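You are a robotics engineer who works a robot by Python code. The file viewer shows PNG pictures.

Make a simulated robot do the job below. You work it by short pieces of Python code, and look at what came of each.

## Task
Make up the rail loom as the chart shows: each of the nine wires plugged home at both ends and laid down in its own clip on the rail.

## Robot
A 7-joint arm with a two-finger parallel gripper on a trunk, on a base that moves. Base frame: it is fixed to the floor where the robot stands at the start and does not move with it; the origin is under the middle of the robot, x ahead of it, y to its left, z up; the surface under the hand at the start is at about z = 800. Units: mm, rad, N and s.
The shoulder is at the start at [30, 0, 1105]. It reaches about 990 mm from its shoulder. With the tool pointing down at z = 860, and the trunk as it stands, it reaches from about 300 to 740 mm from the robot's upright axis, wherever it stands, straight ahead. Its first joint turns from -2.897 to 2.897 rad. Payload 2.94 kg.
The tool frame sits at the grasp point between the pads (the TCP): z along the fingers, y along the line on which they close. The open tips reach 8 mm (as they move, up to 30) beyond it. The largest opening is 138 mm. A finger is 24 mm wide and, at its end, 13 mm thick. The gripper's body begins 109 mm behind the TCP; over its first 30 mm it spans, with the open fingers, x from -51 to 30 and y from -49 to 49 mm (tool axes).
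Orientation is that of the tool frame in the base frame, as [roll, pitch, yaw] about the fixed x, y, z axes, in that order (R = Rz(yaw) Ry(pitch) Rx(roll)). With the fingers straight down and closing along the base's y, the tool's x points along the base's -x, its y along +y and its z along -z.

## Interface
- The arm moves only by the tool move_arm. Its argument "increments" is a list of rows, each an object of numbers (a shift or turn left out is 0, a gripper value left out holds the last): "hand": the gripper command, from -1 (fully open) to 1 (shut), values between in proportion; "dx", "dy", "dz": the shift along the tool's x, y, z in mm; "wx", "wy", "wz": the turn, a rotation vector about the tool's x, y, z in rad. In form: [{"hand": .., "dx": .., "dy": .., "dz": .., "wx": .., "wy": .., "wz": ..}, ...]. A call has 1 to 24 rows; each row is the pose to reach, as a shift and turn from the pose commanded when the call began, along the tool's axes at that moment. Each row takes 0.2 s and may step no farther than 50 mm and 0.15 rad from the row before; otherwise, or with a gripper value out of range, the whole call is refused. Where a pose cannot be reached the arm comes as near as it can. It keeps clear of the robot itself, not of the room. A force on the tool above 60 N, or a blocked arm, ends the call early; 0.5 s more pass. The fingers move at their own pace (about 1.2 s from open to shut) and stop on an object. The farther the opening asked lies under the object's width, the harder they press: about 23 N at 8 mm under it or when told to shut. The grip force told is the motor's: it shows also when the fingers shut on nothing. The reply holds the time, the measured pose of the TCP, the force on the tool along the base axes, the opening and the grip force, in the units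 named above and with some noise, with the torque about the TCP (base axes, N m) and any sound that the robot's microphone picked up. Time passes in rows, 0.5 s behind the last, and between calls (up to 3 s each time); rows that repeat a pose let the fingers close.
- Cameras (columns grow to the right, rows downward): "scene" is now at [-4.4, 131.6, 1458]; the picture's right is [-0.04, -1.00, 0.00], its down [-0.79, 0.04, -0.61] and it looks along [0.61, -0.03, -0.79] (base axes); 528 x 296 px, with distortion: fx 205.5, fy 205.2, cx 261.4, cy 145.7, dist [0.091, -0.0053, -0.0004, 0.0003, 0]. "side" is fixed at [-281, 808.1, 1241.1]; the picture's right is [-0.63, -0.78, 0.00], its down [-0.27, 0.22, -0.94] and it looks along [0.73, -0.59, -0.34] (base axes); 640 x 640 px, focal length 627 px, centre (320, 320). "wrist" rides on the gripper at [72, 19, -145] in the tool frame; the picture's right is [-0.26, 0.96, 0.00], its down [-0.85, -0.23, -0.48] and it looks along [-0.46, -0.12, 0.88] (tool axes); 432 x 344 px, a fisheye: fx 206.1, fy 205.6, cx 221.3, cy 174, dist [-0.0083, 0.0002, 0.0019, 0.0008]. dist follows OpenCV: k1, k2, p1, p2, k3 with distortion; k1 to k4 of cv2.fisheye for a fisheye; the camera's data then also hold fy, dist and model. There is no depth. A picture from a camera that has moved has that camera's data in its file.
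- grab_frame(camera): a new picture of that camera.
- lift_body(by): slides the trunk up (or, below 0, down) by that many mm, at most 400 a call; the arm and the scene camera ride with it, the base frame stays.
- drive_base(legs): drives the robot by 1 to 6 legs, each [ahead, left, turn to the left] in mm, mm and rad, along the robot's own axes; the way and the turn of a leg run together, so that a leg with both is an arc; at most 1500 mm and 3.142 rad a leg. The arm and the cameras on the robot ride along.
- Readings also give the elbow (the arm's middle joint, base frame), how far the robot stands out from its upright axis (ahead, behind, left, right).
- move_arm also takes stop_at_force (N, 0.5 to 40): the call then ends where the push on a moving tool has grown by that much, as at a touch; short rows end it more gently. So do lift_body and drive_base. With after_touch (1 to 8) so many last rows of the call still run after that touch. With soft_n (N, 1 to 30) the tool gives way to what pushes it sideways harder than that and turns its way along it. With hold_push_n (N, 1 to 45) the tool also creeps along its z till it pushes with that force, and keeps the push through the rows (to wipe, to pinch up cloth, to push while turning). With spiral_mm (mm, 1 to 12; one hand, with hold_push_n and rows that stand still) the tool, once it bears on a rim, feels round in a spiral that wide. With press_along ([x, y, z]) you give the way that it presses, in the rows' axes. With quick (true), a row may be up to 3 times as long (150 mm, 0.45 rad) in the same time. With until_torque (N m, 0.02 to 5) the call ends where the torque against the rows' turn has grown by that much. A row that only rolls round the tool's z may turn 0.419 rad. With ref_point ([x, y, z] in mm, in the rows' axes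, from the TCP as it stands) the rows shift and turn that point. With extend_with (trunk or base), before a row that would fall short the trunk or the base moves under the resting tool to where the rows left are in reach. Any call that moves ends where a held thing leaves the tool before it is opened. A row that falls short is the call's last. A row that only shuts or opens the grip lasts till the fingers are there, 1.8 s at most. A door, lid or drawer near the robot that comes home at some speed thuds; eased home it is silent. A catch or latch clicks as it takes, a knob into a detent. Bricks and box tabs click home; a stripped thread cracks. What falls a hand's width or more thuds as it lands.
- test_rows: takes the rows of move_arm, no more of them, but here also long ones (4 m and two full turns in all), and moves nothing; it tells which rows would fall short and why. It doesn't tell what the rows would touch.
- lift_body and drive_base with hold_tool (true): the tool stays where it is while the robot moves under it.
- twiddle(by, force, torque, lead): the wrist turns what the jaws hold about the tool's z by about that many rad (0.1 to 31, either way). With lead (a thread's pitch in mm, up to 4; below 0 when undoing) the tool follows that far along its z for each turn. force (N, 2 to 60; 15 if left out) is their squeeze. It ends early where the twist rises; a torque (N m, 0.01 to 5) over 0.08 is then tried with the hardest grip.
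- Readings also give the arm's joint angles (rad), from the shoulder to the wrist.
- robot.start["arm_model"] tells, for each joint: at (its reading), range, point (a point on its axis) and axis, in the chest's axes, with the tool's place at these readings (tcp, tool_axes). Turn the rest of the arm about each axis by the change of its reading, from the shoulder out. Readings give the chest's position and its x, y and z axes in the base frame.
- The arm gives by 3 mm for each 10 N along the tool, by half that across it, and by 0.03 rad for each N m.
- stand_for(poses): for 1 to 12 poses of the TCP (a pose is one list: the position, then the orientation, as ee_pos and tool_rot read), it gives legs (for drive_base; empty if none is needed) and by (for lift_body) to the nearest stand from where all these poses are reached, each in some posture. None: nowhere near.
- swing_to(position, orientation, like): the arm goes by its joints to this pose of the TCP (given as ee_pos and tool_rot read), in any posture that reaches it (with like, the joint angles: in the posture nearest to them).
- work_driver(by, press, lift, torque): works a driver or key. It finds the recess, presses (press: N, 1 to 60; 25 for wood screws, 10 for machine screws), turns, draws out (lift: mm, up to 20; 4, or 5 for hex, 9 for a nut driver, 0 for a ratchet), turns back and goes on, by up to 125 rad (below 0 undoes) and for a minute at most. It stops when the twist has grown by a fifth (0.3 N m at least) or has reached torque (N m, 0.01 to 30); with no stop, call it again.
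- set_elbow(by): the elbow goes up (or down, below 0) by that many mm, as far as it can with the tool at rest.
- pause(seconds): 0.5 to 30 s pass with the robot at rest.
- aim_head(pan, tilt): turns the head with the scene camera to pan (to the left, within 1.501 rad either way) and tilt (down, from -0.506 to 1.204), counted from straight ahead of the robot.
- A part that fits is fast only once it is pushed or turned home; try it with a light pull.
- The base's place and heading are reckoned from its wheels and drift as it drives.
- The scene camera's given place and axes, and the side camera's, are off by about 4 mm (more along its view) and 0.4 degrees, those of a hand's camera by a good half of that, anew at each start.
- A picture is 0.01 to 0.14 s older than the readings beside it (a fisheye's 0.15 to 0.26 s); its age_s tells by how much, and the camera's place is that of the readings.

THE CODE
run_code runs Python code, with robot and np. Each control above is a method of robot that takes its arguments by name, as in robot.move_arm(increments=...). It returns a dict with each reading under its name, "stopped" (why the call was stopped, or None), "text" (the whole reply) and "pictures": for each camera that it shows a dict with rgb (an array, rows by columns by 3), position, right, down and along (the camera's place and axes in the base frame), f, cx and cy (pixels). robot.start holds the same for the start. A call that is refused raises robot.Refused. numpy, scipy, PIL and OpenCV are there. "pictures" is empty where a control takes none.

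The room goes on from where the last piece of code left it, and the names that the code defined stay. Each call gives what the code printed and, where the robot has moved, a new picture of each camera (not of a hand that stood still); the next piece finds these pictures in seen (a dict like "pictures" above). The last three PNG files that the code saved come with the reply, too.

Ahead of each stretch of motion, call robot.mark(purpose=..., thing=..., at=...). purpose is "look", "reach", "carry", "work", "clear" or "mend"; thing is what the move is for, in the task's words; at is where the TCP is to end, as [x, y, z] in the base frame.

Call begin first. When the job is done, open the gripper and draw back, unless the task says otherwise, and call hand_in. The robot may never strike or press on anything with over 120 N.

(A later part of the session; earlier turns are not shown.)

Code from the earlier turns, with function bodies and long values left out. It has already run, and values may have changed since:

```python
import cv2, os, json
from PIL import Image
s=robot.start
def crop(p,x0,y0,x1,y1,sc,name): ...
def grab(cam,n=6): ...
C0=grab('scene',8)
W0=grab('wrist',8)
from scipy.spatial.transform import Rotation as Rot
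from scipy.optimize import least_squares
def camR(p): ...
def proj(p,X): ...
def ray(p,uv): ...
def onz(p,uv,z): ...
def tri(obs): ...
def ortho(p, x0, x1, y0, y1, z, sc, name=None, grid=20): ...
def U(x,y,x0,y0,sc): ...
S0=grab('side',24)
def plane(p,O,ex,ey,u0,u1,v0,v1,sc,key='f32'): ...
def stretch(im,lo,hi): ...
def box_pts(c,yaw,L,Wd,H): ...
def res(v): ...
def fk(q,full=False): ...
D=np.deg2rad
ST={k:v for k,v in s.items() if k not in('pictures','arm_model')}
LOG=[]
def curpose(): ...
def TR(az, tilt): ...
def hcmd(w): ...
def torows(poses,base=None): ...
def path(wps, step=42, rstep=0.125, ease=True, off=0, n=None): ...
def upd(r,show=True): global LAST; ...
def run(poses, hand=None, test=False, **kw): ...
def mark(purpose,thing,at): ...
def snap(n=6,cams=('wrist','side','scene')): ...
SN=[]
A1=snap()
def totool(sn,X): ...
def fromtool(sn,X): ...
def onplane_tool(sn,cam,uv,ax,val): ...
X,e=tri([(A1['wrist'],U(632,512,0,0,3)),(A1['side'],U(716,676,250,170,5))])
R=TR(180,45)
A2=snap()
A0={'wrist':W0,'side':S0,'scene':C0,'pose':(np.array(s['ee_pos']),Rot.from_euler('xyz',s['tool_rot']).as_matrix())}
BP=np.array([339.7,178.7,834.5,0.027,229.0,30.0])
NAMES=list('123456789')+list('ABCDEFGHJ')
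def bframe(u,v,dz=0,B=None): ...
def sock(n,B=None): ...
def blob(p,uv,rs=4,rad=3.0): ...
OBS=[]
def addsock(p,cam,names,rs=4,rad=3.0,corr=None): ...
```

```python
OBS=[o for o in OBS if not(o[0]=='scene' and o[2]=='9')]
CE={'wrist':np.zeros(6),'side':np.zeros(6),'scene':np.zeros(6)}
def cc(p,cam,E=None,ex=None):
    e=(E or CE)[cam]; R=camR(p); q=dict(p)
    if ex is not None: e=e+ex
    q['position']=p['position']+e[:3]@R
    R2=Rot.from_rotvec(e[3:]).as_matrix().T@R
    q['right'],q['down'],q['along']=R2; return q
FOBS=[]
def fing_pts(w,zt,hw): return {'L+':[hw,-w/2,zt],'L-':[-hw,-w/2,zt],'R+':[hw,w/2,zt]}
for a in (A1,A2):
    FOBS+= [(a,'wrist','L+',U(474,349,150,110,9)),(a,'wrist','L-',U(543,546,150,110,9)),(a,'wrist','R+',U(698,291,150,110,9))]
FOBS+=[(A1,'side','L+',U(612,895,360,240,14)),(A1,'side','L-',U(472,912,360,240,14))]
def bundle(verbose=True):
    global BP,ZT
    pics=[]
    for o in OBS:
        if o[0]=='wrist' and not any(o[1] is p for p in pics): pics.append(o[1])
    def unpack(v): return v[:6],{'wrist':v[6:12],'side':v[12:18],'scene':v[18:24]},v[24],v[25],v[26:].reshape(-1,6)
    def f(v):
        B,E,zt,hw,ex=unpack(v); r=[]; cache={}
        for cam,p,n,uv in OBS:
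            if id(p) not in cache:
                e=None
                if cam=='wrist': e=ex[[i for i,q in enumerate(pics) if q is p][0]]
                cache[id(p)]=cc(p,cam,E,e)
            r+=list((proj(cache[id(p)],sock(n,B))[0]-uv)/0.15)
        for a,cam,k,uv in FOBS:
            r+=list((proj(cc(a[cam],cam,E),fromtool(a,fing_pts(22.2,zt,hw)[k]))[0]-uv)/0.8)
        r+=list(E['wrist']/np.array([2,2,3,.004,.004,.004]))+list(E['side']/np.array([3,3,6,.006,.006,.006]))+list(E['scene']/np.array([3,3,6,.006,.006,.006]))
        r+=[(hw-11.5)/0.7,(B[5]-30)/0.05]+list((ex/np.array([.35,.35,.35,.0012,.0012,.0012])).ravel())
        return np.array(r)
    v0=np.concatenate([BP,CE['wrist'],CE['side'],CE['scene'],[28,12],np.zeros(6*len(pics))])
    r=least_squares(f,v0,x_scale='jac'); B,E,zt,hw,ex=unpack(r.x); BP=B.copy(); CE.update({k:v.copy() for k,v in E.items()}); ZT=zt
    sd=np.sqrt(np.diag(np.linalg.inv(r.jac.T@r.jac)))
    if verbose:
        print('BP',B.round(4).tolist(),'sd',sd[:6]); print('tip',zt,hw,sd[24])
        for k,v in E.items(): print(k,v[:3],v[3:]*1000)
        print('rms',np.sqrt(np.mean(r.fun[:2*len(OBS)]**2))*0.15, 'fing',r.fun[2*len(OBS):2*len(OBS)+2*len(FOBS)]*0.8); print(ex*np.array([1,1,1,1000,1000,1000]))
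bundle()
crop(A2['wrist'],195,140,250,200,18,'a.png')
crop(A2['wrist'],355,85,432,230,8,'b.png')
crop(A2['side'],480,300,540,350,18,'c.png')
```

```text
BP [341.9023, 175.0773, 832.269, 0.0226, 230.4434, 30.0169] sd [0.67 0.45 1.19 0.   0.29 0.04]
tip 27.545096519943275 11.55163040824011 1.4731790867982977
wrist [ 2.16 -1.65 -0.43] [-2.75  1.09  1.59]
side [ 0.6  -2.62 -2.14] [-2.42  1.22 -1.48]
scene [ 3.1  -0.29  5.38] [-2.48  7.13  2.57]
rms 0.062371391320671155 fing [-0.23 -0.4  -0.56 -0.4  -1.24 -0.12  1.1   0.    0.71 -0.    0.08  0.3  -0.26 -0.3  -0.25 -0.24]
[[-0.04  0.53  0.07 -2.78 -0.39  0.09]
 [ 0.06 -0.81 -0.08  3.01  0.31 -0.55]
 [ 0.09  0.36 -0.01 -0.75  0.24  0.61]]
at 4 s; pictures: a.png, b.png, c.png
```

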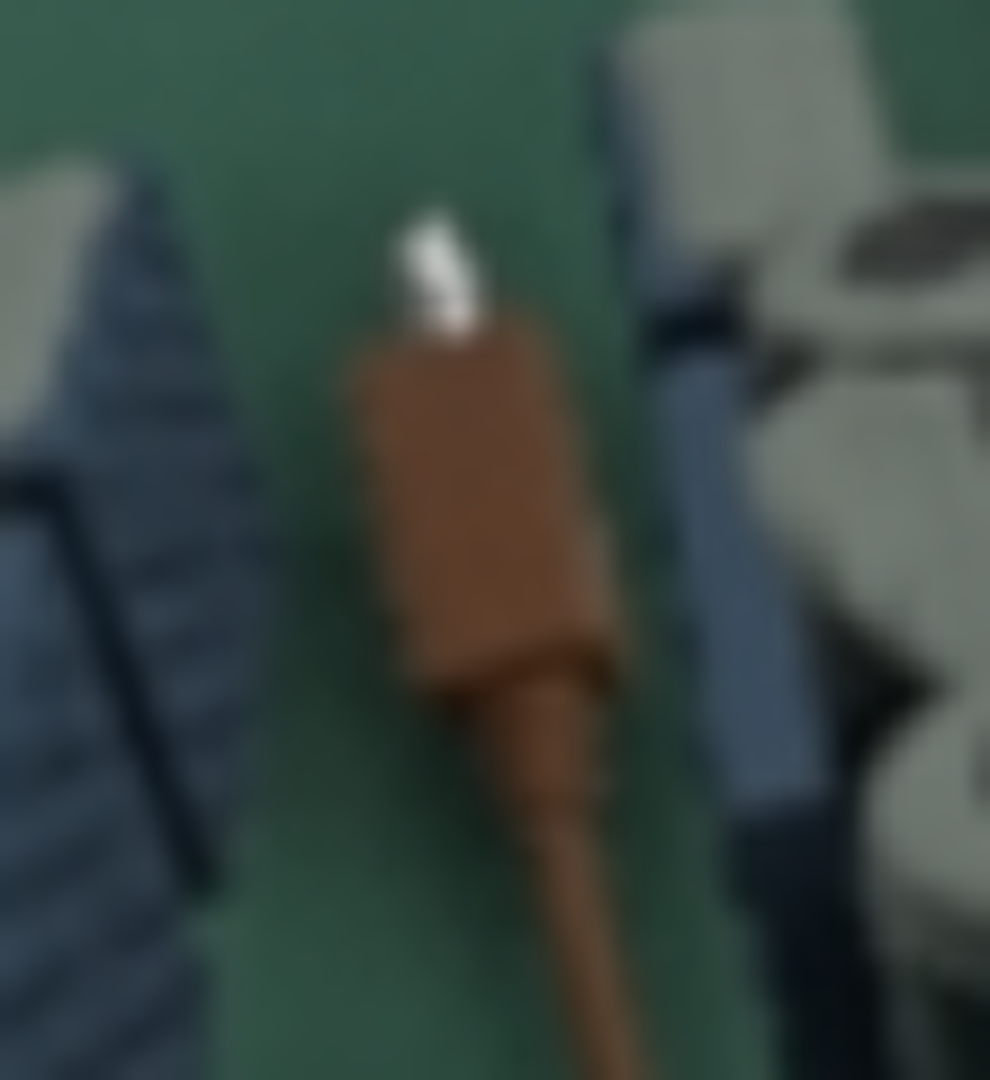

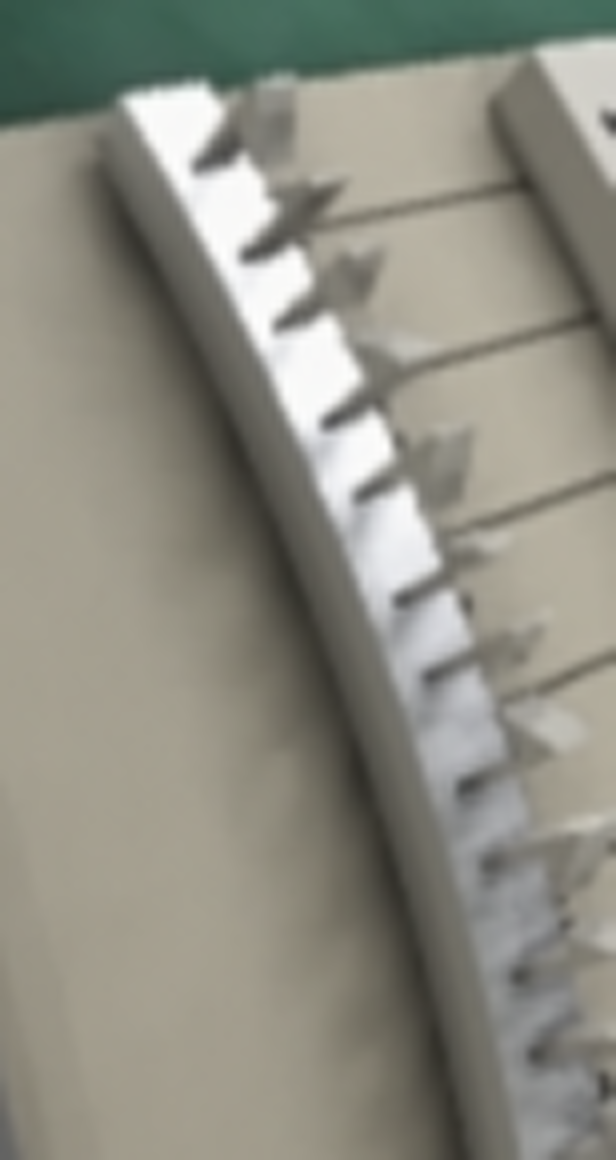

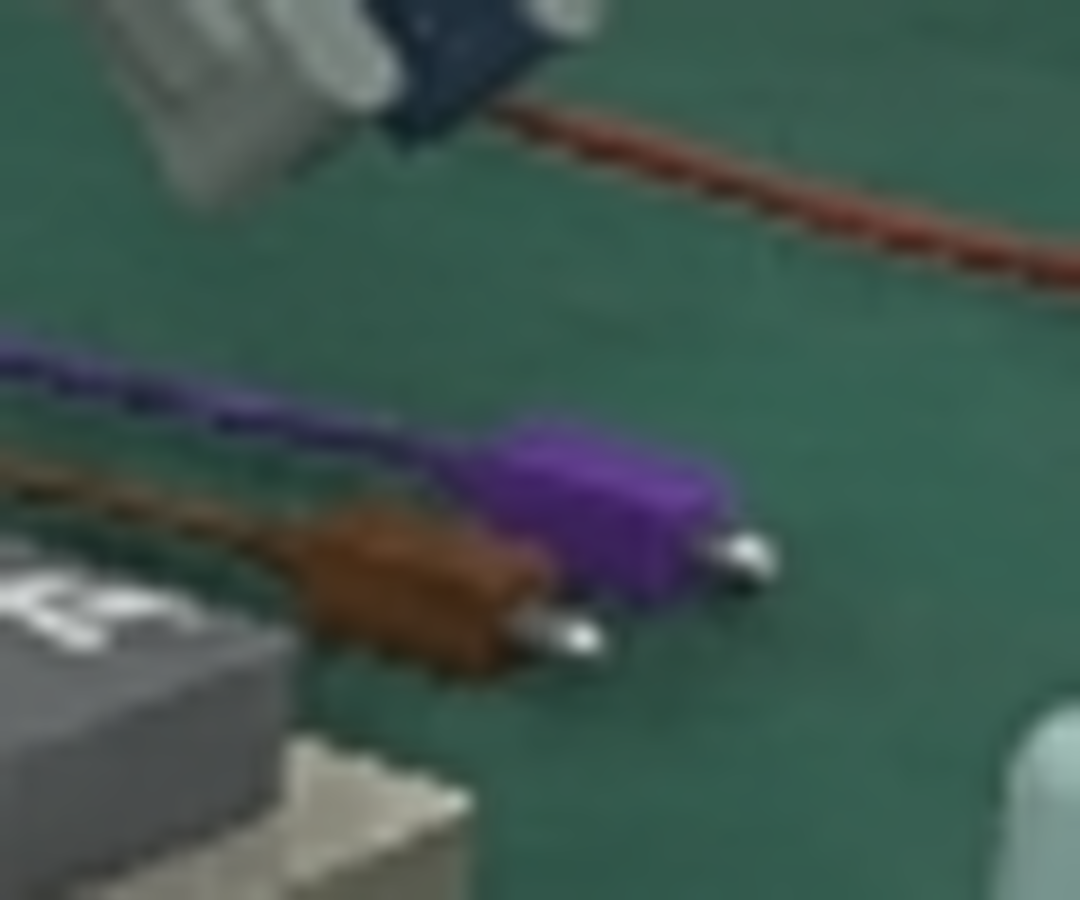

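```python
from scipy.spatial import ConvexHull
ZTAB=800.
PD=dict(L=22.,W=12.,H=12.,pl=9.5,pr=2.0,rl=9.,r0=3.6,r1=2.6,wr=2.0)
def ring(a,r,n=12):
    t=np.arange(n)*2*np.pi/n; return np.stack([np.full(n,a),r*np.cos(t),r*np.sin(t)],1)
def plug_parts(d=None,wl=10):
    d=d or PD; L,W,H=d['L']/2,d['W']/2,d['H']/2
    faces=[]
    for ax in range(3):
        for sg in (-1,1):
            o=[i for i in range(3) if i!=ax]; q=[]
            for a,b in ((-1,-1),(1,-1),(1,1),(-1,1)):
                v=np.zeros(3); v[ax]=sg; v[o[0]]=a; v[o[1]]=b; q.append(v*[L,W,H])
            n=np.zeros(3); n[ax]=sg; faces.append((np.array(q),n))
    pin=np.vstack([ring(L,d['pr']),ring(L+d['pl']-1.5,d['pr']),ring(L+d['pl']-0.4,d['pr']*0.6),[[L+d['pl'],0,0]]])
    rel=np.vstack([ring(-L,d['r0']),ring(-L-d['rl'],d['r1'])])
    wire=np.vstack([ring(-L-d['rl'],d['wr']),ring(-L-d['rl']-wl,d['wr'])])
    return faces,pin,rel,wire
def softpoly(uv,XX,YY,sg=0.12):
    h=ConvexHull(uv,qhull_options='QJ'); dd=np.max(h.equations[:,0,None,None]*XX+h.equations[:,1,None,None]*YY+h.equations[:,2,None,None],axis=0)
    return np.clip(0.5-dd/(2*sg*2),0,1)
def finger_polys(sn,w=None):
    w=(sn['width'] if w is None else w)/2; out=[]
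    for sg in (-1,1):
        out.append(fromtool(sn,[[x,sg*y,z] for x in(-12,12) for y in (w,w+12.5) for z in (ZT,-5)]))
        out.append(fromtool(sn,[[x,sg*y,z] for x in(-15,15) for y in (w+4,w+20) for z in (0,-15)]))
        out.append(fromtool(sn,[[x,sg*y,z] for x in(-12,12) for y in (w+1,w+18) for z in (-8,-55)]))
    return out
def render_plug(pc,c,Rp,XX,YY,d=None):
    faces,pin,rel,wire=plug_parts(d); T=lambda X: proj(pc,c+X@Rp.T)
    cam=(pc['position']-c)@Rp; layers=[]
    fl=[(i,softpoly(T(q),XX,YY)) for i,(q,n) in enumerate(faces) if (cam-q[0])@n>0]
    body=softpoly(T(np.vstack([q for q,n in faces])),XX,YY)
    tot=sum(m for i,m in fl)+1e-6
    mp=softpoly(T(pin),XX,YY); mr=np.maximum(softpoly(T(rel),XX,YY),softpoly(T(wire),XX,YY))
    L=(d or PD)['L']/2
    if cam[0]>L: vb=body*(1-mp); vp=mp; vr=mr*(1-body)*(1-mp)
    elif cam[0]<-L: vb=body*(1-mr); vr=mr; vp=mp*(1-body)*(1-mr)
    else: vb=body; vp=mp*(1-body); vr=mr*(1-body)
    M=np.zeros((8,)+XX.shape,np.float32)
    for i,m in fl: M[i]=vb*m/tot
    M[6]=vp; M[7]=vr
    return M
BLUR={'wrist':0.75,'side':0.55,'scene':0.7}
class Win:
    def __init__(s_,sn,cam,c,Rp,margin=3.0,fingers=True,excl=None):
        s_.cam=cam; s_.pc=cc(sn[cam],cam); faces,pin,rel,wire=plug_parts()
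        uv=proj(s_.pc,c+np.vstack([q for q,n in faces]+[pin,rel])@Rp.T)
        H,W=sn[cam]['f32'].shape[:2]
        x0,y0=np.maximum(np.floor(uv.min(0)-margin-4),0).astype(int); x1,y1=np.minimum(np.ceil(uv.max(0)+margin+4),[W,H]).astype(int)
        s_.box=(x0,y0,x1,y1); s_.im=sn[cam]['f32'][y0:y1,x0:x1]
        s_.XX,s_.YY=np.meshgrid(x0-.25+np.arange((x1-x0)*2)/2,y0-.25+np.arange((y1-y0)*2)/2)
        X,Y=np.meshgrid(np.arange(x0,x1),np.arange(y0,y1)); s_.X,s_.Y=X,Y
        def sd(u):
            h=ConvexHull(u,qhull_options='QJ'); return np.max(h.equations[:,0,None,None]*X+h.equations[:,1,None,None]*Y+h.equations[:,2,None,None],axis=0)
        m=sd(uv)<margin
        if fingers:
            for P_ in finger_polys(sn): m&=sd(proj(s_.pc,P_))>1.3
        for P_ in (excl or []): m&=sd(proj(s_.pc,P_))>1.0
        s_.m=m
    def res(s_,c,Rp,d=None,ret=False):
        M=render_plug(s_.pc,c,Rp,s_.XX,s_.YY,d); h,w=s_.m.shape
        M=np.array([cv2.GaussianBlur(m,(0,0),BLUR[s_.cam]*2).reshape(h,2,w,2).mean((1,3)) for m in M])
        bg=1-M.sum(0); xn=(s_.X-s_.X.mean())/w; yn=(s_.Y-s_.Y.mean())/h
        A=np.stack(list(M)+[bg,bg*xn,bg*yn],-1); Am=A[s_.m]; b=s_.im[s_.m]
        co=np.linalg.solve(Am.T@Am+1e-3*np.eye(A.shape[-1]),Am.T@b)
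        if ret: return A@co
        e=Am@co-b; lum=e.mean(1,keepdims=True); e=(e-lum)*1.0+lum*0.45
        return e.ravel()/4
def Rplug(yaw,pitch=0,roll=0): return Rot.from_euler('ZYX',[yaw,pitch,roll]).as_matrix()
def drawplug(sn,cam,c,Rp,sc=14,pad=10,d=None):
    pc=cc(sn[cam],cam); faces,pin,rel,wire=plug_parts(d)
    uv=proj(pc,c+np.vstack([q for q,n in faces]+[pin,rel])@Rp.T); ctr=(uv.min(0)+uv.max(0))/2; hs=int(max(np.ptp(uv,axis=0))/2+pad)
    sc=560/(2*hs); Mx=np.array([[sc,0,-(ctr[0]-hs)*sc],[0,sc,-(ctr[1]-hs)*sc]])
    im=cv2.warpAffine(sn[cam]['rgb'],Mx,(560,560),flags=cv2.INTER_CUBIC); T=lambda X: (proj(pc,c+X@Rp.T)@Mx[:,:2].T+Mx[:,2])
    cm=(pc['position']-c)@Rp
    for q,n in faces:
        if (cm-q[0])@n>0: cv2.polylines(im,[T(q).round().astype(np.int32)],True,(0,255,255),1,cv2.LINE_AA)
    for X in (pin,rel): cv2.polylines(im,[cv2.convexHull(T(X).round().astype(np.int32))],True,(0,255,255),1,cv2.LINE_AA)
    return im
def save(ims,name):
    h=max(i.shape[0] for i in ims); Image.fromarray(np.hstack([np.pad(i,((0,h-i.shape[0]),(0,4),(0,0))) for i in ims])).save(name)
# dimensions from the red and brown plugs in the hover picture, and the yellow one in the side picture
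wc=cc(A2['wrist'],'wrist')
for uv in [(345,360),(545,312),(605,635),(412,688)]: print(onz(wc,U(*uv,195,140,18),812))
print(onz(wc,U(422,207,195,140,18),806),onz(wc,U(555,812,195,140,18),806))
def fitdims(items):
    wins=[[Win(sn,cam,np.array([x,y,806]),Rplug(yw)) for sn,cam in views] for (x,y,yw),views in items]
    keys=['L','W','H','pl','rl','r0','r1']
    def f(v):
        d=dict(PD); d.update(dict(zip(keys,v[:7]))); r=[]
        for i,ws in enumerate(wins):
            x,y,yw=v[8+3*i:11+3*i]
            for w in ws: r.append(w.res(np.array([x,y,v[7]]),Rplug(yw/20),d))
        return np.concatenate(r+[[(v[7]-806)/1.0]])
    v0=[PD[k] for k in keys]+[806]+[u for (x,y,yw),_ in items for u in (x,y,yw*20)]
    r=least_squares(lambda dv:f(v0+dv-100),np.full(len(v0),100.),diff_step=1e-3,loss='soft_l1',max_nfev=25); v=v0+r.x-100
    print(dict(zip(keys,v[:7].round(2))),v[7]); return v[8:].reshape(-1,3)/[1,1,20]
b=onz(wc,U(478,500,195,140,18),812); rd=onz(wc,U(347,497,0,0,3),812); print(b,rd)
wh=onz(cc(A1['wrist'],'wrist'),U(1062,326,0,0,3),809); ye=onz(cc(S0,'side'),U(785,432,145,400,9),806); print(wh,ye)
A0['width']=138
out=fitdims([((b[0],b[1],np.pi),[(A2,'wrist')]),((rd[0],rd[1],np.pi+.1),[(A2,'wrist')]),((wh[0],wh[1],np.pi),[(A1,'wrist'),(A0,'side'),(A0,'wrist')]),((ye[0],ye[1],np.pi+.1),[(A1,'wrist'),(A0,'side'),(A0,'wrist')])]); print(out)
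save([drawplug(A2,'wrist',np.array([*out[0,:2],806]),Rplug(out[0,2])),drawplug(A2,'wrist',np.array([*out[1,:2],806]),Rplug(out[1,2])),drawplug(A0,'side',np.array([*out[3,:2],806]),Rplug(out[3,2]))],'a.png')
```

```text
[ 352.23 -172.75  812.  ]
[ 352.35 -159.42  812.  ]
[ 374.37 -159.93  812.  ]
[ 374.81 -172.49  812.  ]
[ 340.41 -166.62  806.  ] [ 383.2  -165.94  806.  ]
[ 363.72 -166.07  812.  ] [ 322.17 -313.68  812.  ]
[355.69 341.42 809.  ] [338.05 452.63 806.  ]
{'L': np.float64(23.32), 'W': np.float64(13.24), 'H': np.float64(10.6), 'pl': np.float64(9.86), 'rl': np.float64(11.04), 'r0': np.float64(4.19), 'r1': np.float64(1.9)} 806.7772042361701
[[ 363.47 -165.92    3.16]
 [ 322.96 -317.19    3.18]
 [ 356.18  342.59    3.19]
 [ 338.27  453.26    3.22]]
at 4 s; pictures: a.png
```

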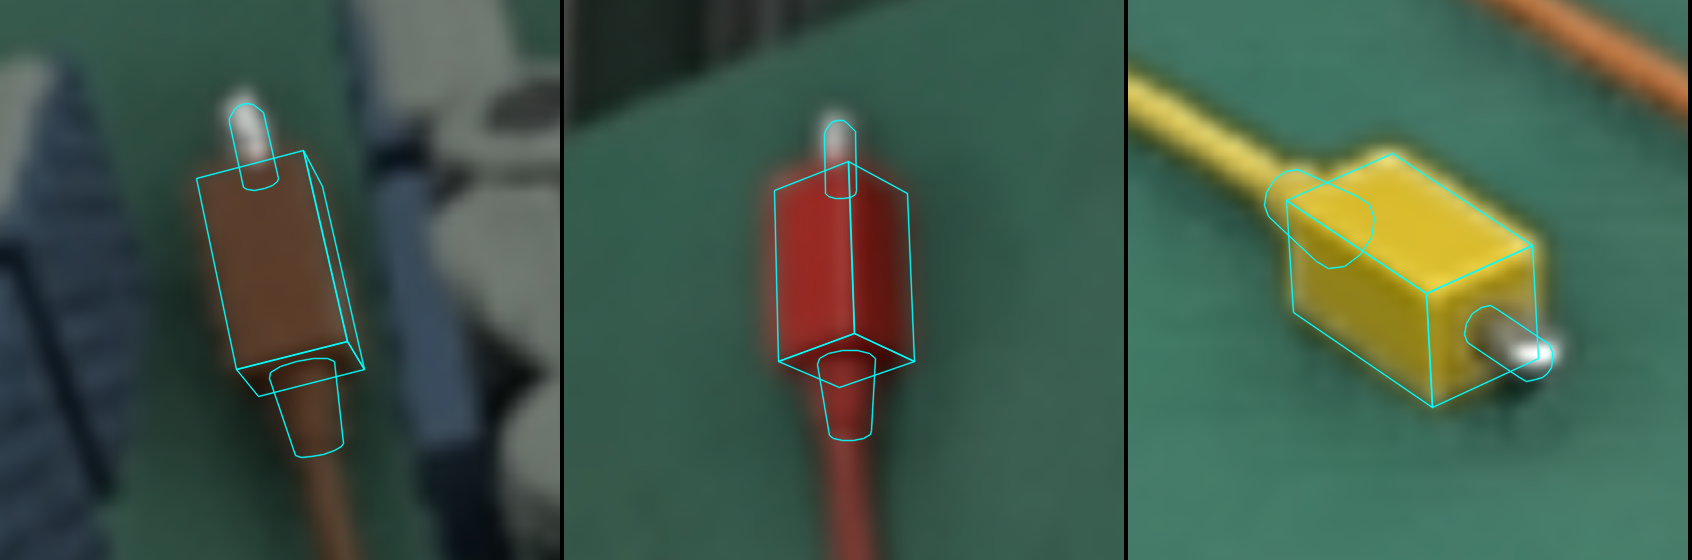

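```python
HE_p=np.mean([totool(a,a['wrist']['position']) for a in (A0,A1,A2)],0)
HE_R=Rot.from_matrix([camR(a['wrist'])@a['pose'][1] for a in (A0,A1,A2)]).mean().as_matrix()
def campose(p):
    R=camR(p).T@HE_R; return p['position']-R@HE_p,R
def measpose(): return np.array(ST['ee_pos'],float), Rot.from_euler('xyz',ST['tool_rot']).as_matrix()
for a in (A0,A1,A2): a['meas']=a['pose']; a['pose']=campose(a['wrist'])
bundle()
CMD=A2['pose']
def curpose(): return CMD[0].copy(),CMD[1].copy()
def run(poses,hand=None,test=False,**kw):
    global CMD
    poses=[(q[0],q[1],q[2] if len(q)>2 else hand) for q in poses]
    if test: 
        k=max(1,int(np.ceil(len(poses)/24))); sub=poses[::-1][::k][::-1]
        return robot.test_rows(increments=torows(sub))['text']
    nch=int(np.ceil(len(poses)/24)); sz=int(np.ceil(len(poses)/nch))
    for i in range(0,len(poses),sz):
        ch=poses[i:i+sz]
        r=upd(robot.move_arm(increments=torows(ch),**kw))
        if r['stopped'] or any(k in kw for k in('hold_push_n','soft_n','extend_with')) or np.linalg.norm(np.array(r['ee_pos'])-ch[-1][0])>8: CMD=measpose()
        else: CMD=(np.array(ch[-1][0],float),ch[-1][1])
        if r['stopped']: break
    return r
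def snap(n=5,cams=('wrist','side')):
    global CMD
    out={c:grab(c,n) for c in cams}; out['meas']=measpose(); out['cmd']=curpose(); out['pose']=campose(out['wrist']); out['width']=ST['width']; out['F']=ST['ft_force']; SN.append(out)
    CMD=out['pose']; return out
def grasp_pose(c,yawdeg,tp=55,clear=1.0,front=2.0,ztab=None):
    R=TR(yawdeg,tp); h=np.array([np.cos(D(yawdeg)),np.sin(D(yawdeg)),0])
    a0=11-front-24*np.cos(D(tp))
    corner=np.array([c[0],c[1],(ZTAB if ztab is None else ztab)+clear])+a0*h
    return corner-ZT*R[:,2]+12*R[:,0],R
PD.update(L=22.8,W=13.,H=11.5,pl=10.,rl=10.5,r0=4.0,r1=2.1)
def fit_table(views,x,y,yw,z=806.3,free=(),excl=None,**kw):
    v=np.array([x,y,yw*20,z,0,0],float); idx=[0,1,2]+[{'z':3,'pitch':4,'roll':5}[k] for k in free]
    pose=lambda v:(np.array([v[0],v[1],v[3]]),Rplug(v[2]/20,v[4]/20,v[5]/10))
    for it,mg in enumerate((5,3)):
        wins=[Win(sn,cam,*pose(v),margin=mg if cam=='wrist' else mg*0.7,excl=excl,**kw) for sn,cam in views]
        def f(dv):
            u=v.copy(); u[idx]+=dv-100; return np.concatenate([w.res(*pose(u)) for w in wins])
        r=least_squares(f,np.full(len(idx),100.),diff_step=1e-3,loss='soft_l1',max_nfev=20); v[idx]+=r.x-100
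    c,Rp=pose(v); print('plug',c,'yaw',round(np.rad2deg(v[2]/20),1),'pitch',round(np.rad2deg(v[4]/20),1),'roll',round(np.rad2deg(v[5]/10),1),'rms',round(np.sqrt(np.mean(r.fun**2))*4,1))
    return c,Rp,np.rad2deg(v[2]/20)
c,Rp,yw=fit_table([(A2,'wrist')],363.5,-166,3.16)
gp,R=grasp_pose(c,yw); print(gp)
run(path([(gp+[0,0,22],R),(gp+[0,0,5],R)],step=25),hand=hcmd(21))
A3=snap()
c2,Rp2,yw2=fit_table([(A3,'wrist')],c[0],c[1],D(yw))
print(A3['pose'][0]-A3['cmd'][0],A3['meas'][0]-A3['cmd'][0])
save([drawplug(A3,'wrist',c2,Rp2),drawplug(A3,'side',c2,Rp2,pad=20)],'a.png')
```

```text
BP [342.2094, 175.1324, 832.1739, 0.0225, 230.4718, 30.0213] sd [0.66 0.45 1.19 0.   0.29 0.04]
tip 27.290943419866398 11.543379528393778 1.4731900699641438
wrist [ 2.14 -1.38 -0.4 ] [-2.72  1.41  1.67]
side [ 0.29 -2.61 -2.02] [-2.42  1.28 -1.47]
scene [ 3.06 -0.39  5.55] [-2.35  7.11  2.61]
rms 0.06263585377585547 fing [ 0.39 -0.21  0.02 -0.22 -0.62  0.09  0.39 -0.21  0.02 -0.22 -0.62  0.09 -0.56 -0.24 -0.55 -0.22]
[[-0.03  0.52  0.08 -2.73 -0.39  0.1 ]
 [ 0.08 -0.8  -0.07  2.98  0.39 -0.54]
 [ 0.11  0.37 -0.03 -0.8   0.31  0.61]]
plug [ 363.59 -166.    806.3 ] yaw 180.8 pitch 0.0 roll 0.0 rms 2.9
[ 383.83 -165.71  826.48]
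t 5.7 pos [384.0, -165.0, 832.1] rot [3.133, -0.958, -3.117] F [0.4, -0.2, -0.3] T [0.01, 0.02, -0.01] w 20.5 ff 0.0 q [0.227, 1.131, -0.079, 1.285, -0.182, 1.653, -0.239] stop None {"joints allow a turn about the tool's z of": [4.014, -3.316]}
plug [ 364.88 -162.97  806.3 ] yaw 181.2 pitch 0.0 roll 0.0 rms 3.9
[-0.11  1.53  0.18] [0.17 0.71 0.62]
at 6 s; pictures: scene, wrist, side, a.png
```

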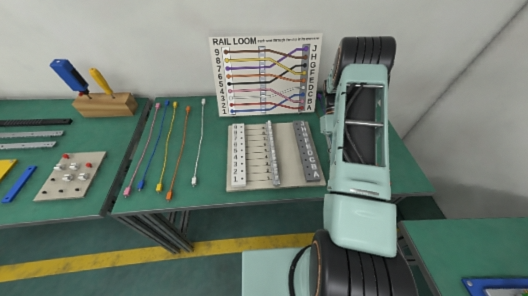

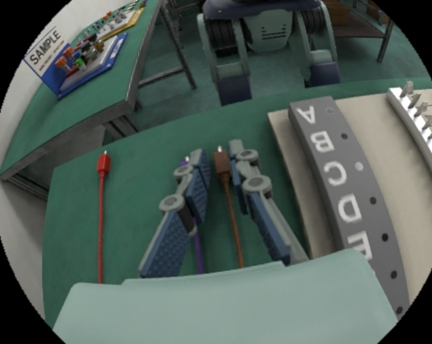

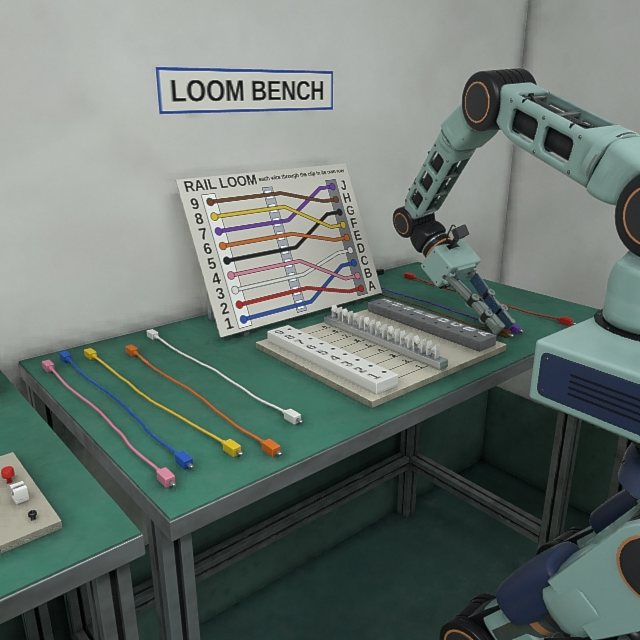

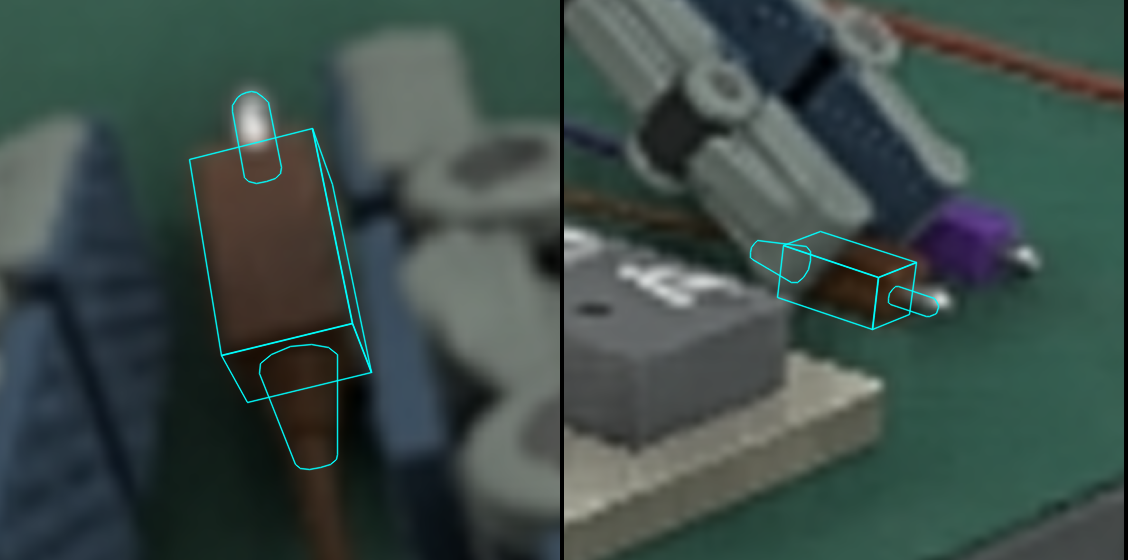

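```python
def withpose(p,pose):
    q=dict(p); P_,R=pose; q['position']=P_+R@HE_p; q['right'],q['down'],q['along']=HE_R@R.T; return q
def fkpose(r):
    p,R=fk(np.array(r['joint angles'])); C=np.array(r['chest axes']).T
    return np.array(r['chest position'])+C@p,C@R
for l in LOG: 
    p,R=fkpose(l); Rm=Rot.from_euler('xyz',l['tool_rot']).as_matrix()
    print(p-l['ee_pos'],Rot.from_matrix(R@Rm.T).as_rotvec()*1000,l['chest position'],l['robot x, y, heading'],l['chest axes'])
for nm,pose in (('cam',A3['pose']),('meas',A3['meas']),('cmd',A3['cmd']),('fk',fkpose(LOG[-1]))):
    pc=cc(withpose(A3['wrist'],pose),'wrist'); print(nm,pose[0],Rot.from_matrix(pose[1]@A3['cmd'][1].T).as_rotvec()*1000)
    for n in 'ABDEFG':
        uv0=proj(pc,sock(n))[0]; uv,cn=blob(A3['wrist'],uv0,7,5.5); print('  ',n,(uv-uv0).round(1),round(cn,2),end='')
    print()
crop(A3['wrist'],250,70,432,330,5,'a.png')
print(LAST['pictures']['wrist']['position'],A3['wrist']['position'],LAST['pictures']['wrist']['along'],A3['wrist']['along'],LAST['pictures']['wrist']['age_s'],A3['wrist']['age_s'])
```

```text
[-1.89 -0.24  0.18] [-1.46 -0.52  1.45] [-0.9, -1.3, 1105.1] [2.5, 1.6, 0.003] [[1.0, 0.0, 0.0002], [0.0, 1.0, 0.0], [-0.0002, 0.0, 1.0]]
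[-0.48 -1.24  1.49] [-0.21 -1.67  1.83] [-0.8, -1.2, 1105.1] [2.5, 1.6, 0.003] [[1.0, 0.0, 0.0001], [0.0, 1.0, -0.0001], [-0.0001, 0.0001, 1.0]]
[-1.18 -1.7   0.68] [-1.47 -0.57 -0.83] [-0.7, -1.3, 1105.1] [2.5, 1.6, 0.003] [[1.0, 0.0, 0.0], [0.0, 1.0, 0.0], [0.0, 0.0, 1.0]]
cam [ 383.72 -164.19  831.66] [ 4.95 -1.72  1.69]
Traceback (most recent call last):
  File "code13", line 13, in <module>
    uv0=proj(pc,sock(n))[0]; uv,cn=blob(A3['wrist'],uv0,7,5.5); print('  ',n,(uv-uv0).round(1),round(cn,2),end='')
                                                                              ~~^~~~
TypeError: unsupported operand type(s) for -: 'NoneType' and 'float'
at 6 s; pictures: none, as the robot has not moved
```

```python
for nm,pose in (('cam',A3['pose']),('meas',A3['meas']),('cmd',A3['cmd']),('fk',fkpose(LOG[-1]))):
    pc=cc(withpose(A3['wrist'],pose),'wrist'); print(nm,pose[0],Rot.from_matrix(pose[1]@A3['cmd'][1].T).as_rotvec()*1000)
    for n in 'ABDEFG':
        uv0=proj(pc,sock(n))[0]; uv,cn=blob(A3['wrist'],uv0,7,5.5)
        if uv is not None: print('  ',n,(uv-uv0).round(1),round(cn,2),end='')
    print()
crop(A3['wrist'],250,70,432,330,5,'a.png')
print(LAST['pictures']['wrist']['position'],A3['wrist']['position'],LAST['pictures']['wrist']['along'],A3['wrist']['along'],LAST['pictures']['wrist']['age_s'],A3['wrist']['age_s'])
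print(LAST['text'])
```

```text
cam [ 383.72 -164.19  831.66] [ 4.95 -1.72  1.69]
   B [ 2.6 -0.2] 0.45   D [ 2.7 -0.6] 0.52   E [ 2.7 -1.1] 0.7   F [ 2.6 -1.4] 0.58   G [ 2.6 -1.6] 0.55
meas [ 384.  -165.   832.1] [ 4.97 -1.83  3.32]
   B [ 2.  -0.3] 0.45   D [ 2.2 -0.4] 0.52   E [ 2.3 -0.8] 0.7   F [ 2.3 -1. ] 0.58   G [ 2.4 -1. ] 0.55
cmd [ 383.83 -165.71  831.48] [0. 0. 0.]
   A [1.3 1.7] 0.04   B [1.1 0.8] 0.45   D [0.7 0.6] 0.52   E [0.5 0.2] 0.7   F [ 0.3 -0.2] 0.58   G [ 0.2 -0.4] 0.55
fk [ 382.82 -166.7   832.78] [ 3.5  -2.41  2.49]
   A [ 0.1 -0.3] 0.04   B [ 0.  -1.3] 0.45   D [ 0.3 -1.4] 0.52   E [ 0.6 -1.5] 0.7   F [ 0.7 -1.5] 0.58   G [ 0.8 -1.2] 0.55
Traceback (most recent call last):
  File "code14", line 9, in <module>
    print(LAST['pictures']['wrist']['position'],A3['wrist']['position'],LAST['pictures']['wrist']['along'],A3['wrist']['along'],LAST['pictures']['wrist']['age_s'],A3['wrist']['age_s'])
          ~~~~~~~~~~~~~~~~^^^^^^^^^
KeyError: 'wrist'
at 6 s; pictures: a.png
```

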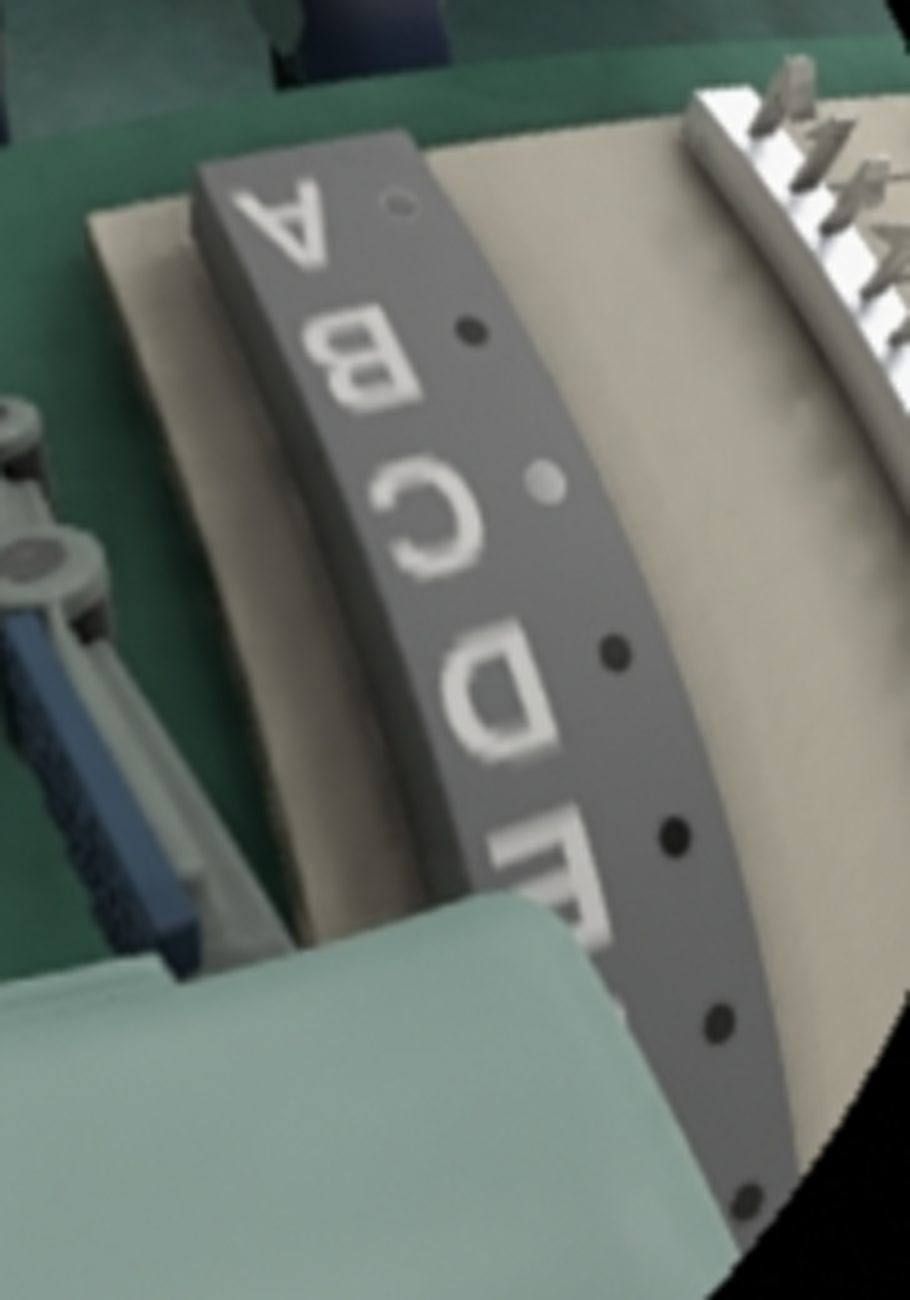

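```python
print([a['wrist']['age_s'] for a in (A1,A2,A3)],[a['side']['age_s'] for a in (A1,A2,A3)])
upd(robot.pause(seconds=0.5))
cmd=A3['cmd']; A4=snap(); print(A4['wrist']['age_s'])
for nm,pose in (('cam',A4['pose']),('meas',A4['meas']),('fk',fkpose(LOG[-1]))):
    print(nm,pose[0],Rot.from_matrix(pose[1]@cmd[1].T).as_rotvec()*1000)
pc=cc(A3['wrist'],'wrist')
for n in 'BDEFG':
    uv0=proj(pc,sock(n))[0]; print(n,blob(A4['wrist'],uv0,7,5.5)[0]-blob(A3['wrist'],uv0,7,5.5)[0])
```

```text
[0.208, 0.202, 0.199] [0.042, 0.07, 0.1]
t 6.2 pos [384.1, -165.0, 832.2] rot [3.133, -0.958, -3.118] F [0.1, 0.4, 0.7] T [-0.02, 0.01, 0.01] w 20.5 ff 0.2 q [0.227, 1.131, -0.079, 1.286, -0.182, 1.651, -0.239] stop None {'mean force': [-0.22, -0.01, 0.21]}
0.208
cam [ 382.48 -164.95  831.49] [ 4.19 -4.14  2.36]
meas [ 384.1 -165.   832.2] [ 4.97 -1.84  2.32]
fk [ 382.74 -166.72  832.3 ] [ 3.52 -3.39  2.8 ]
B [ 0.33 -0.66]
D [ 0.52 -0.26]
E [ 0.44 -0.05]
F [0.46 0.09]
G [0.36 0.25]
at 6 s; pictures: scene, wrist, side
```

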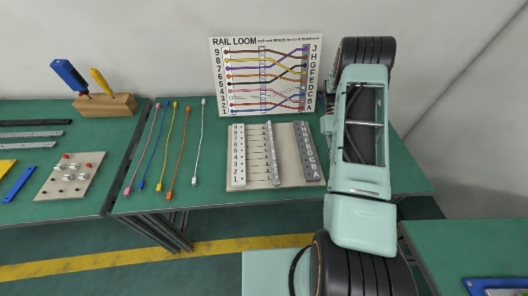

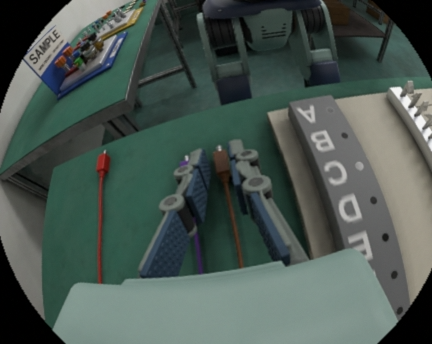

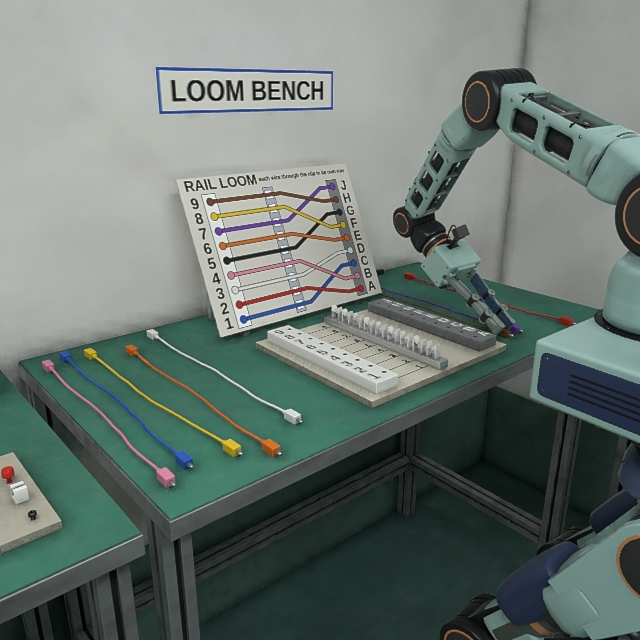

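```python
ALL=[A0,A1,A2,A3,A4]
HE_p=np.mean([(a['wrist']['position']-a['meas'][0])@a['meas'][1] for a in ALL],0)
HE_R=Rot.from_matrix([camR(a['wrist'])@a['meas'][1] for a in ALL]).mean().as_matrix()
print(HE_p)
for a in ALL:
    a['pose']=a['meas']; a['wrist'].update(withpose(a['wrist'],a['meas']))
A1['wrist']['loose']=6; A2['wrist']['loose']=6
addsock(A4['wrist'],'wrist','BDEFG',6,5.5,corr=lambda p:cc(p,'wrist'))
FOBS=[f for f in FOBS if f[0] is A1]
def bundle(verbose=True):
    global BP,ZT
    pics=[]
    for o in OBS:
        if o[0]=='wrist' and not any(o[1] is p for p in pics): pics.append(o[1])
    lo=np.array([p.get('loose',1) for p in pics])[:,None]
    groups={}
    for cam,p,n,uv in OBS: groups.setdefault(id(p),[cam,p,[],[]]); groups[id(p)][2].append(n); groups[id(p)][3].append(uv)
    def unpack(v): return v[:6],{'wrist':v[6:12],'side':v[12:18],'scene':v[18:24]},v[24],v[25],v[26:].reshape(-1,6)
    def f(v):
        B,E,zt,hw,ex=unpack(v); r=[]
        for cam,p,ns,uvs in groups.values():
            e=ex[[i for i,q in enumerate(pics) if q is p][0]] if cam=='wrist' else None
            r+=list(((proj(cc(p,cam,E,e),[sock(n,B) for n in ns])-np.array(uvs))/0.15).ravel())
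        for a,cam,k,uv in FOBS:
            r+=list((proj(cc(a[cam],cam,E),fromtool(a,fing_pts(22.2,zt,hw)[k]))[0]-uv)/0.8)
        r+=list(E['wrist']/np.array([2,2,3,.004,.004,.004]))+list(E['side']/np.array([3,3,6,.006,.006,.006]))+list(E['scene']/np.array([3,3,6,.006,.006,.006]))
        r+=[(hw-11.5)/0.7,(B[5]-30)/0.05]+list((ex/lo/np.array([.3,.3,.3,.001,.001,.001])).ravel())
        return np.array(r)
    v0=np.concatenate([BP,CE['wrist'],CE['side'],CE['scene'],[28,12],np.zeros(6*len(pics))])
    r=least_squares(f,v0,x_scale='jac'); B,E,zt,hw,ex=unpack(r.x); BP=B.copy(); CE.update({k:v.copy() for k,v in E.items()}); ZT=zt
    sd=np.sqrt(np.diag(np.linalg.inv(r.jac.T@r.jac)))
    if verbose:
        print('BP',B.round(4).tolist(),'sd',sd[:6]); print('tip',zt,hw,sd[24])
        for k,v in E.items(): print(k,v[:3],v[3:]*1000)
        print('rms',np.sqrt(np.mean(r.fun[:2*len(OBS)]**2))*0.15, 'fing',r.fun[2*len(OBS):2*len(OBS)+2*len(FOBS)]*0.8); print(ex*np.array([1,1,1,1000,1000,1000]))
bundle()
def snap(n=5,cams=('wrist','side')):
    global CMD
    out={c:grab(c,n) for c in cams}; out['meas']=out['pose']=measpose(); out['cmd']=curpose(); out['width']=ST['width']; out['F']=ST['ft_force']; SN.append(out)
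    if 'wrist' in out: out['wrist'].update(withpose(out['wrist'],out['pose']))
    return out
CMD=A4['meas']
c2,Rp2,yw2=fit_table([(A4,'wrist')],c[0],c[1],D(yw))
print('in tool',totool(A4,c2))
c3,_,_=fit_table([(A0,'side'),(A0,'wrist'),(A4,'wrist')],c2[0],c2[1],D(yw),free=('z',))
save([drawplug(A4,'wrist',c2,Rp2),drawplug(A4,'side',c2,Rp2,pad=20)],'a.png')
```

```text
[  71.57   20.32 -145.36]
B [ 2.4 -1. ] 0.45; D [ 2.7 -0.8] 0.54; E [ 2.7 -1. ] 0.7; F [ 2.7 -1.1] 0.58; G [ 2.7 -1. ] 0.54; 
BP [341.8118, 175.7592, 832.6, 0.0239, 229.6598, 29.9524] sd [0.7  0.51 1.02 0.   0.27 0.04]
tip 27.565134325306545 11.47900964566454 1.3280983356751295
wrist [ 1.89 -1.43  0.34] [-3.98  1.56  0.31]
side [ 2.21 -2.52 -0.26] [-2.42 -0.67 -1.71]
scene [2.89 0.13 7.33] [-2.07  6.03  1.74]
rms 0.060629987433295646 fing [ 0.42 -0.34  0.02 -0.37 -0.48 -0.04  0.06 -0.36  0.12 -0.31]
[[ 0.09  0.09 -0.08 -0.42  0.27  0.05]
 [ 1.09 -0.8  -0.7   3.57  1.63 -1.21]
 [ 0.79  0.14 -0.7   0.78  2.38  0.49]
 [-0.1   0.01  0.12 -0.19 -0.27 -0.02]]
plug [ 363.94 -164.07  806.3 ] yaw 181.3 pitch 0.0 roll 0.0 rms 3.6
in tool [-9.61  1.14 31.37]
plug [ 364.41 -163.98  807.11] yaw 181.3 pitch 0.0 roll 0.0 rms 4.8
at 6 s; pictures: a.png
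```

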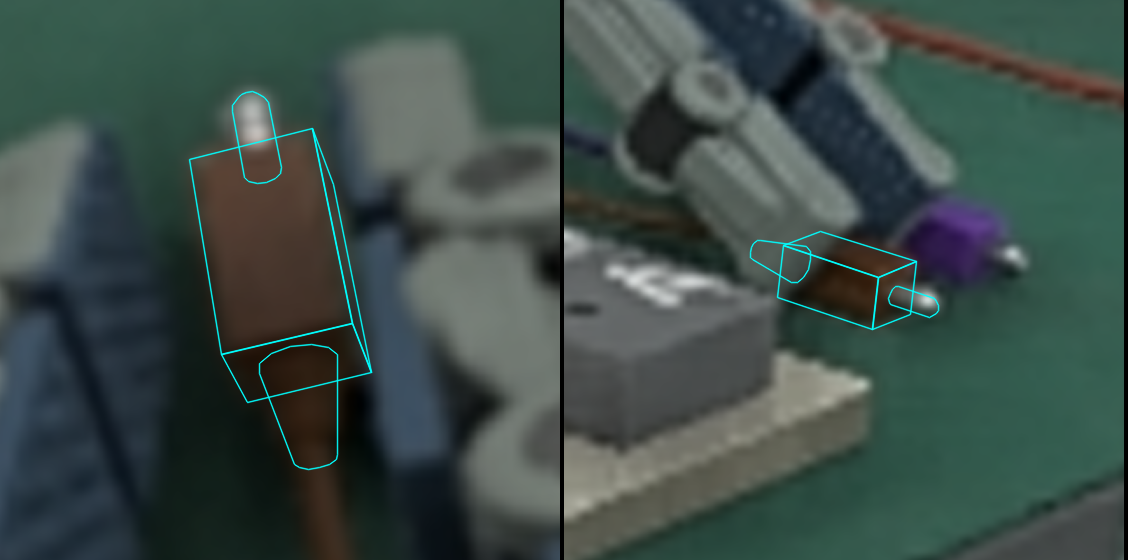

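```python
gp,R=grasp_pose(c2,yw2); print(gp)
poses=[(gp+[0,0,dz],R) for dz in (3,1.5,0.5,-0.5,-1.5,-2.5,-3.5,-4.5)]
r=run(poses,stop_at_force=2.0)
p,Rm=measpose(); print('low corner',p+ZT*Rm[:,2]-12*Rm[:,0])
print(r['text'])
```

```text
[ 384.4  -163.62  826.64]
t 8.0 pos [384.5, -162.3, 825.9] rot [-3.133, -0.957, -3.13] F [0.2, -0.5, 0.0] T [0.04, 0.02, 0.01] w 20.5 ff 0.0 q [0.222, 1.143, -0.08, 1.281, -0.182, 1.646, -0.23] stop stopped in row 7: the force on the tool changed by as much as was asked; the commanded pose now lies on the row's line, as far along as the tool got {"joints allow a turn about the tool's z of": [4.014, -3.316], 'stopped in row 7': "the force on the tool changed by as much as was asked; the commanded pose now lies on the row's line, as far along as the tool got"}
low corner [ 368.88 -162.72  800.21]
clock: 8.0
ee_pos: [384.5, -162.3, 825.9]
tool_rot: [-3.133, -0.957, -3.13]
ft_force: [0.2, -0.5, 0.0]
wrist_torque: [0.04, 0.02, 0.01]
width: 20.5
finger_force: 0.0
joint angles: [0.222, 1.143, -0.08, 1.281, -0.182, 1.646, -0.23]
elbow: [362.8, -75.6, 1224.5]
joints allow a turn about the tool's z of: [4.014, -3.316]
trunk travel left (down, up): [-325.0, 129.0]
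robot x, y, heading: [2.5, 1.6, 0.003]
stands out: [659.0, 283.0, 283.0, 283.0]
chest position: [-0.7, -1.3, 1105.0]
chest axes: [[1.0, 0.0, 0.0], [0.0, 1.0, 0.0], [0.0, 0.0, 1.0]]
head pan, tilt: [-0.045, 0.911]
stopped in row 7: the force on the tool changed by as much as was asked; the commanded pose now lies on the row's line, as far along as the tool got
at 8 s; pictures: scene, wrist, side
```

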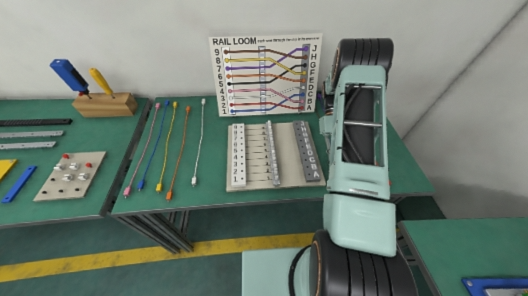

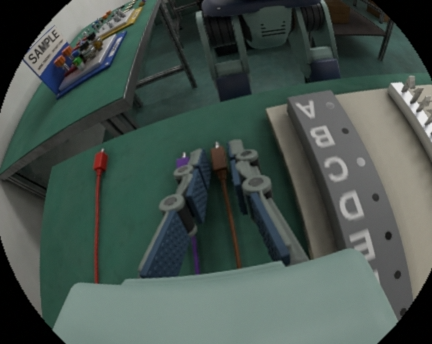

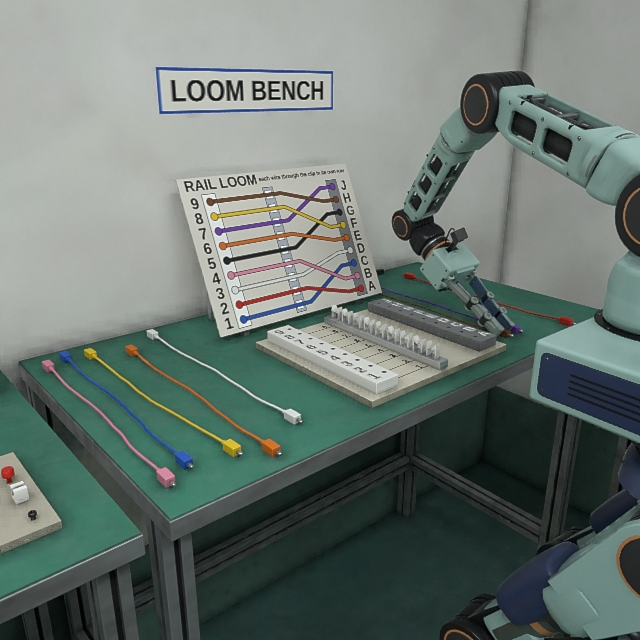

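```python
g2=gp+[0,0,0.4]
run([(g2,R,hcmd(20.5)),(g2,R,1.0)])
B1=snap()
print(B1['pose'][0]-g2)
ci,Ri,_=fit_table([(B1,'wrist')],c2[0],c2[1],D(yw2),fingers=False)
print(totool(B1,ci))
save([drawplug(B1,'wrist',ci,Ri,pad=20),drawplug(B1,'side',ci,Ri,pad=20)],'a.png')
```

```text
t 8.9 pos [383.8, -165.0, 827.0] rot [-3.132, -0.956, -3.122] F [0.6, -0.5, -0.6] T [-0.01, 0.0, 0.0] w 13.3 ff 22.3 q [0.22, 1.14, -0.08, 1.285, -0.187, 1.644, -0.236] stop None {"joints allow a turn about the tool's z of": [4.014, -3.316]}
[-0.6  -1.38 -0.04]
plug [ 364.09 -166.73  806.3 ] yaw 175.9 pitch 0.0 roll 0.0 rms 7.5
[-5.52 -1.08 28.08]
at 9 s; pictures: scene, wrist, side, a.png
```

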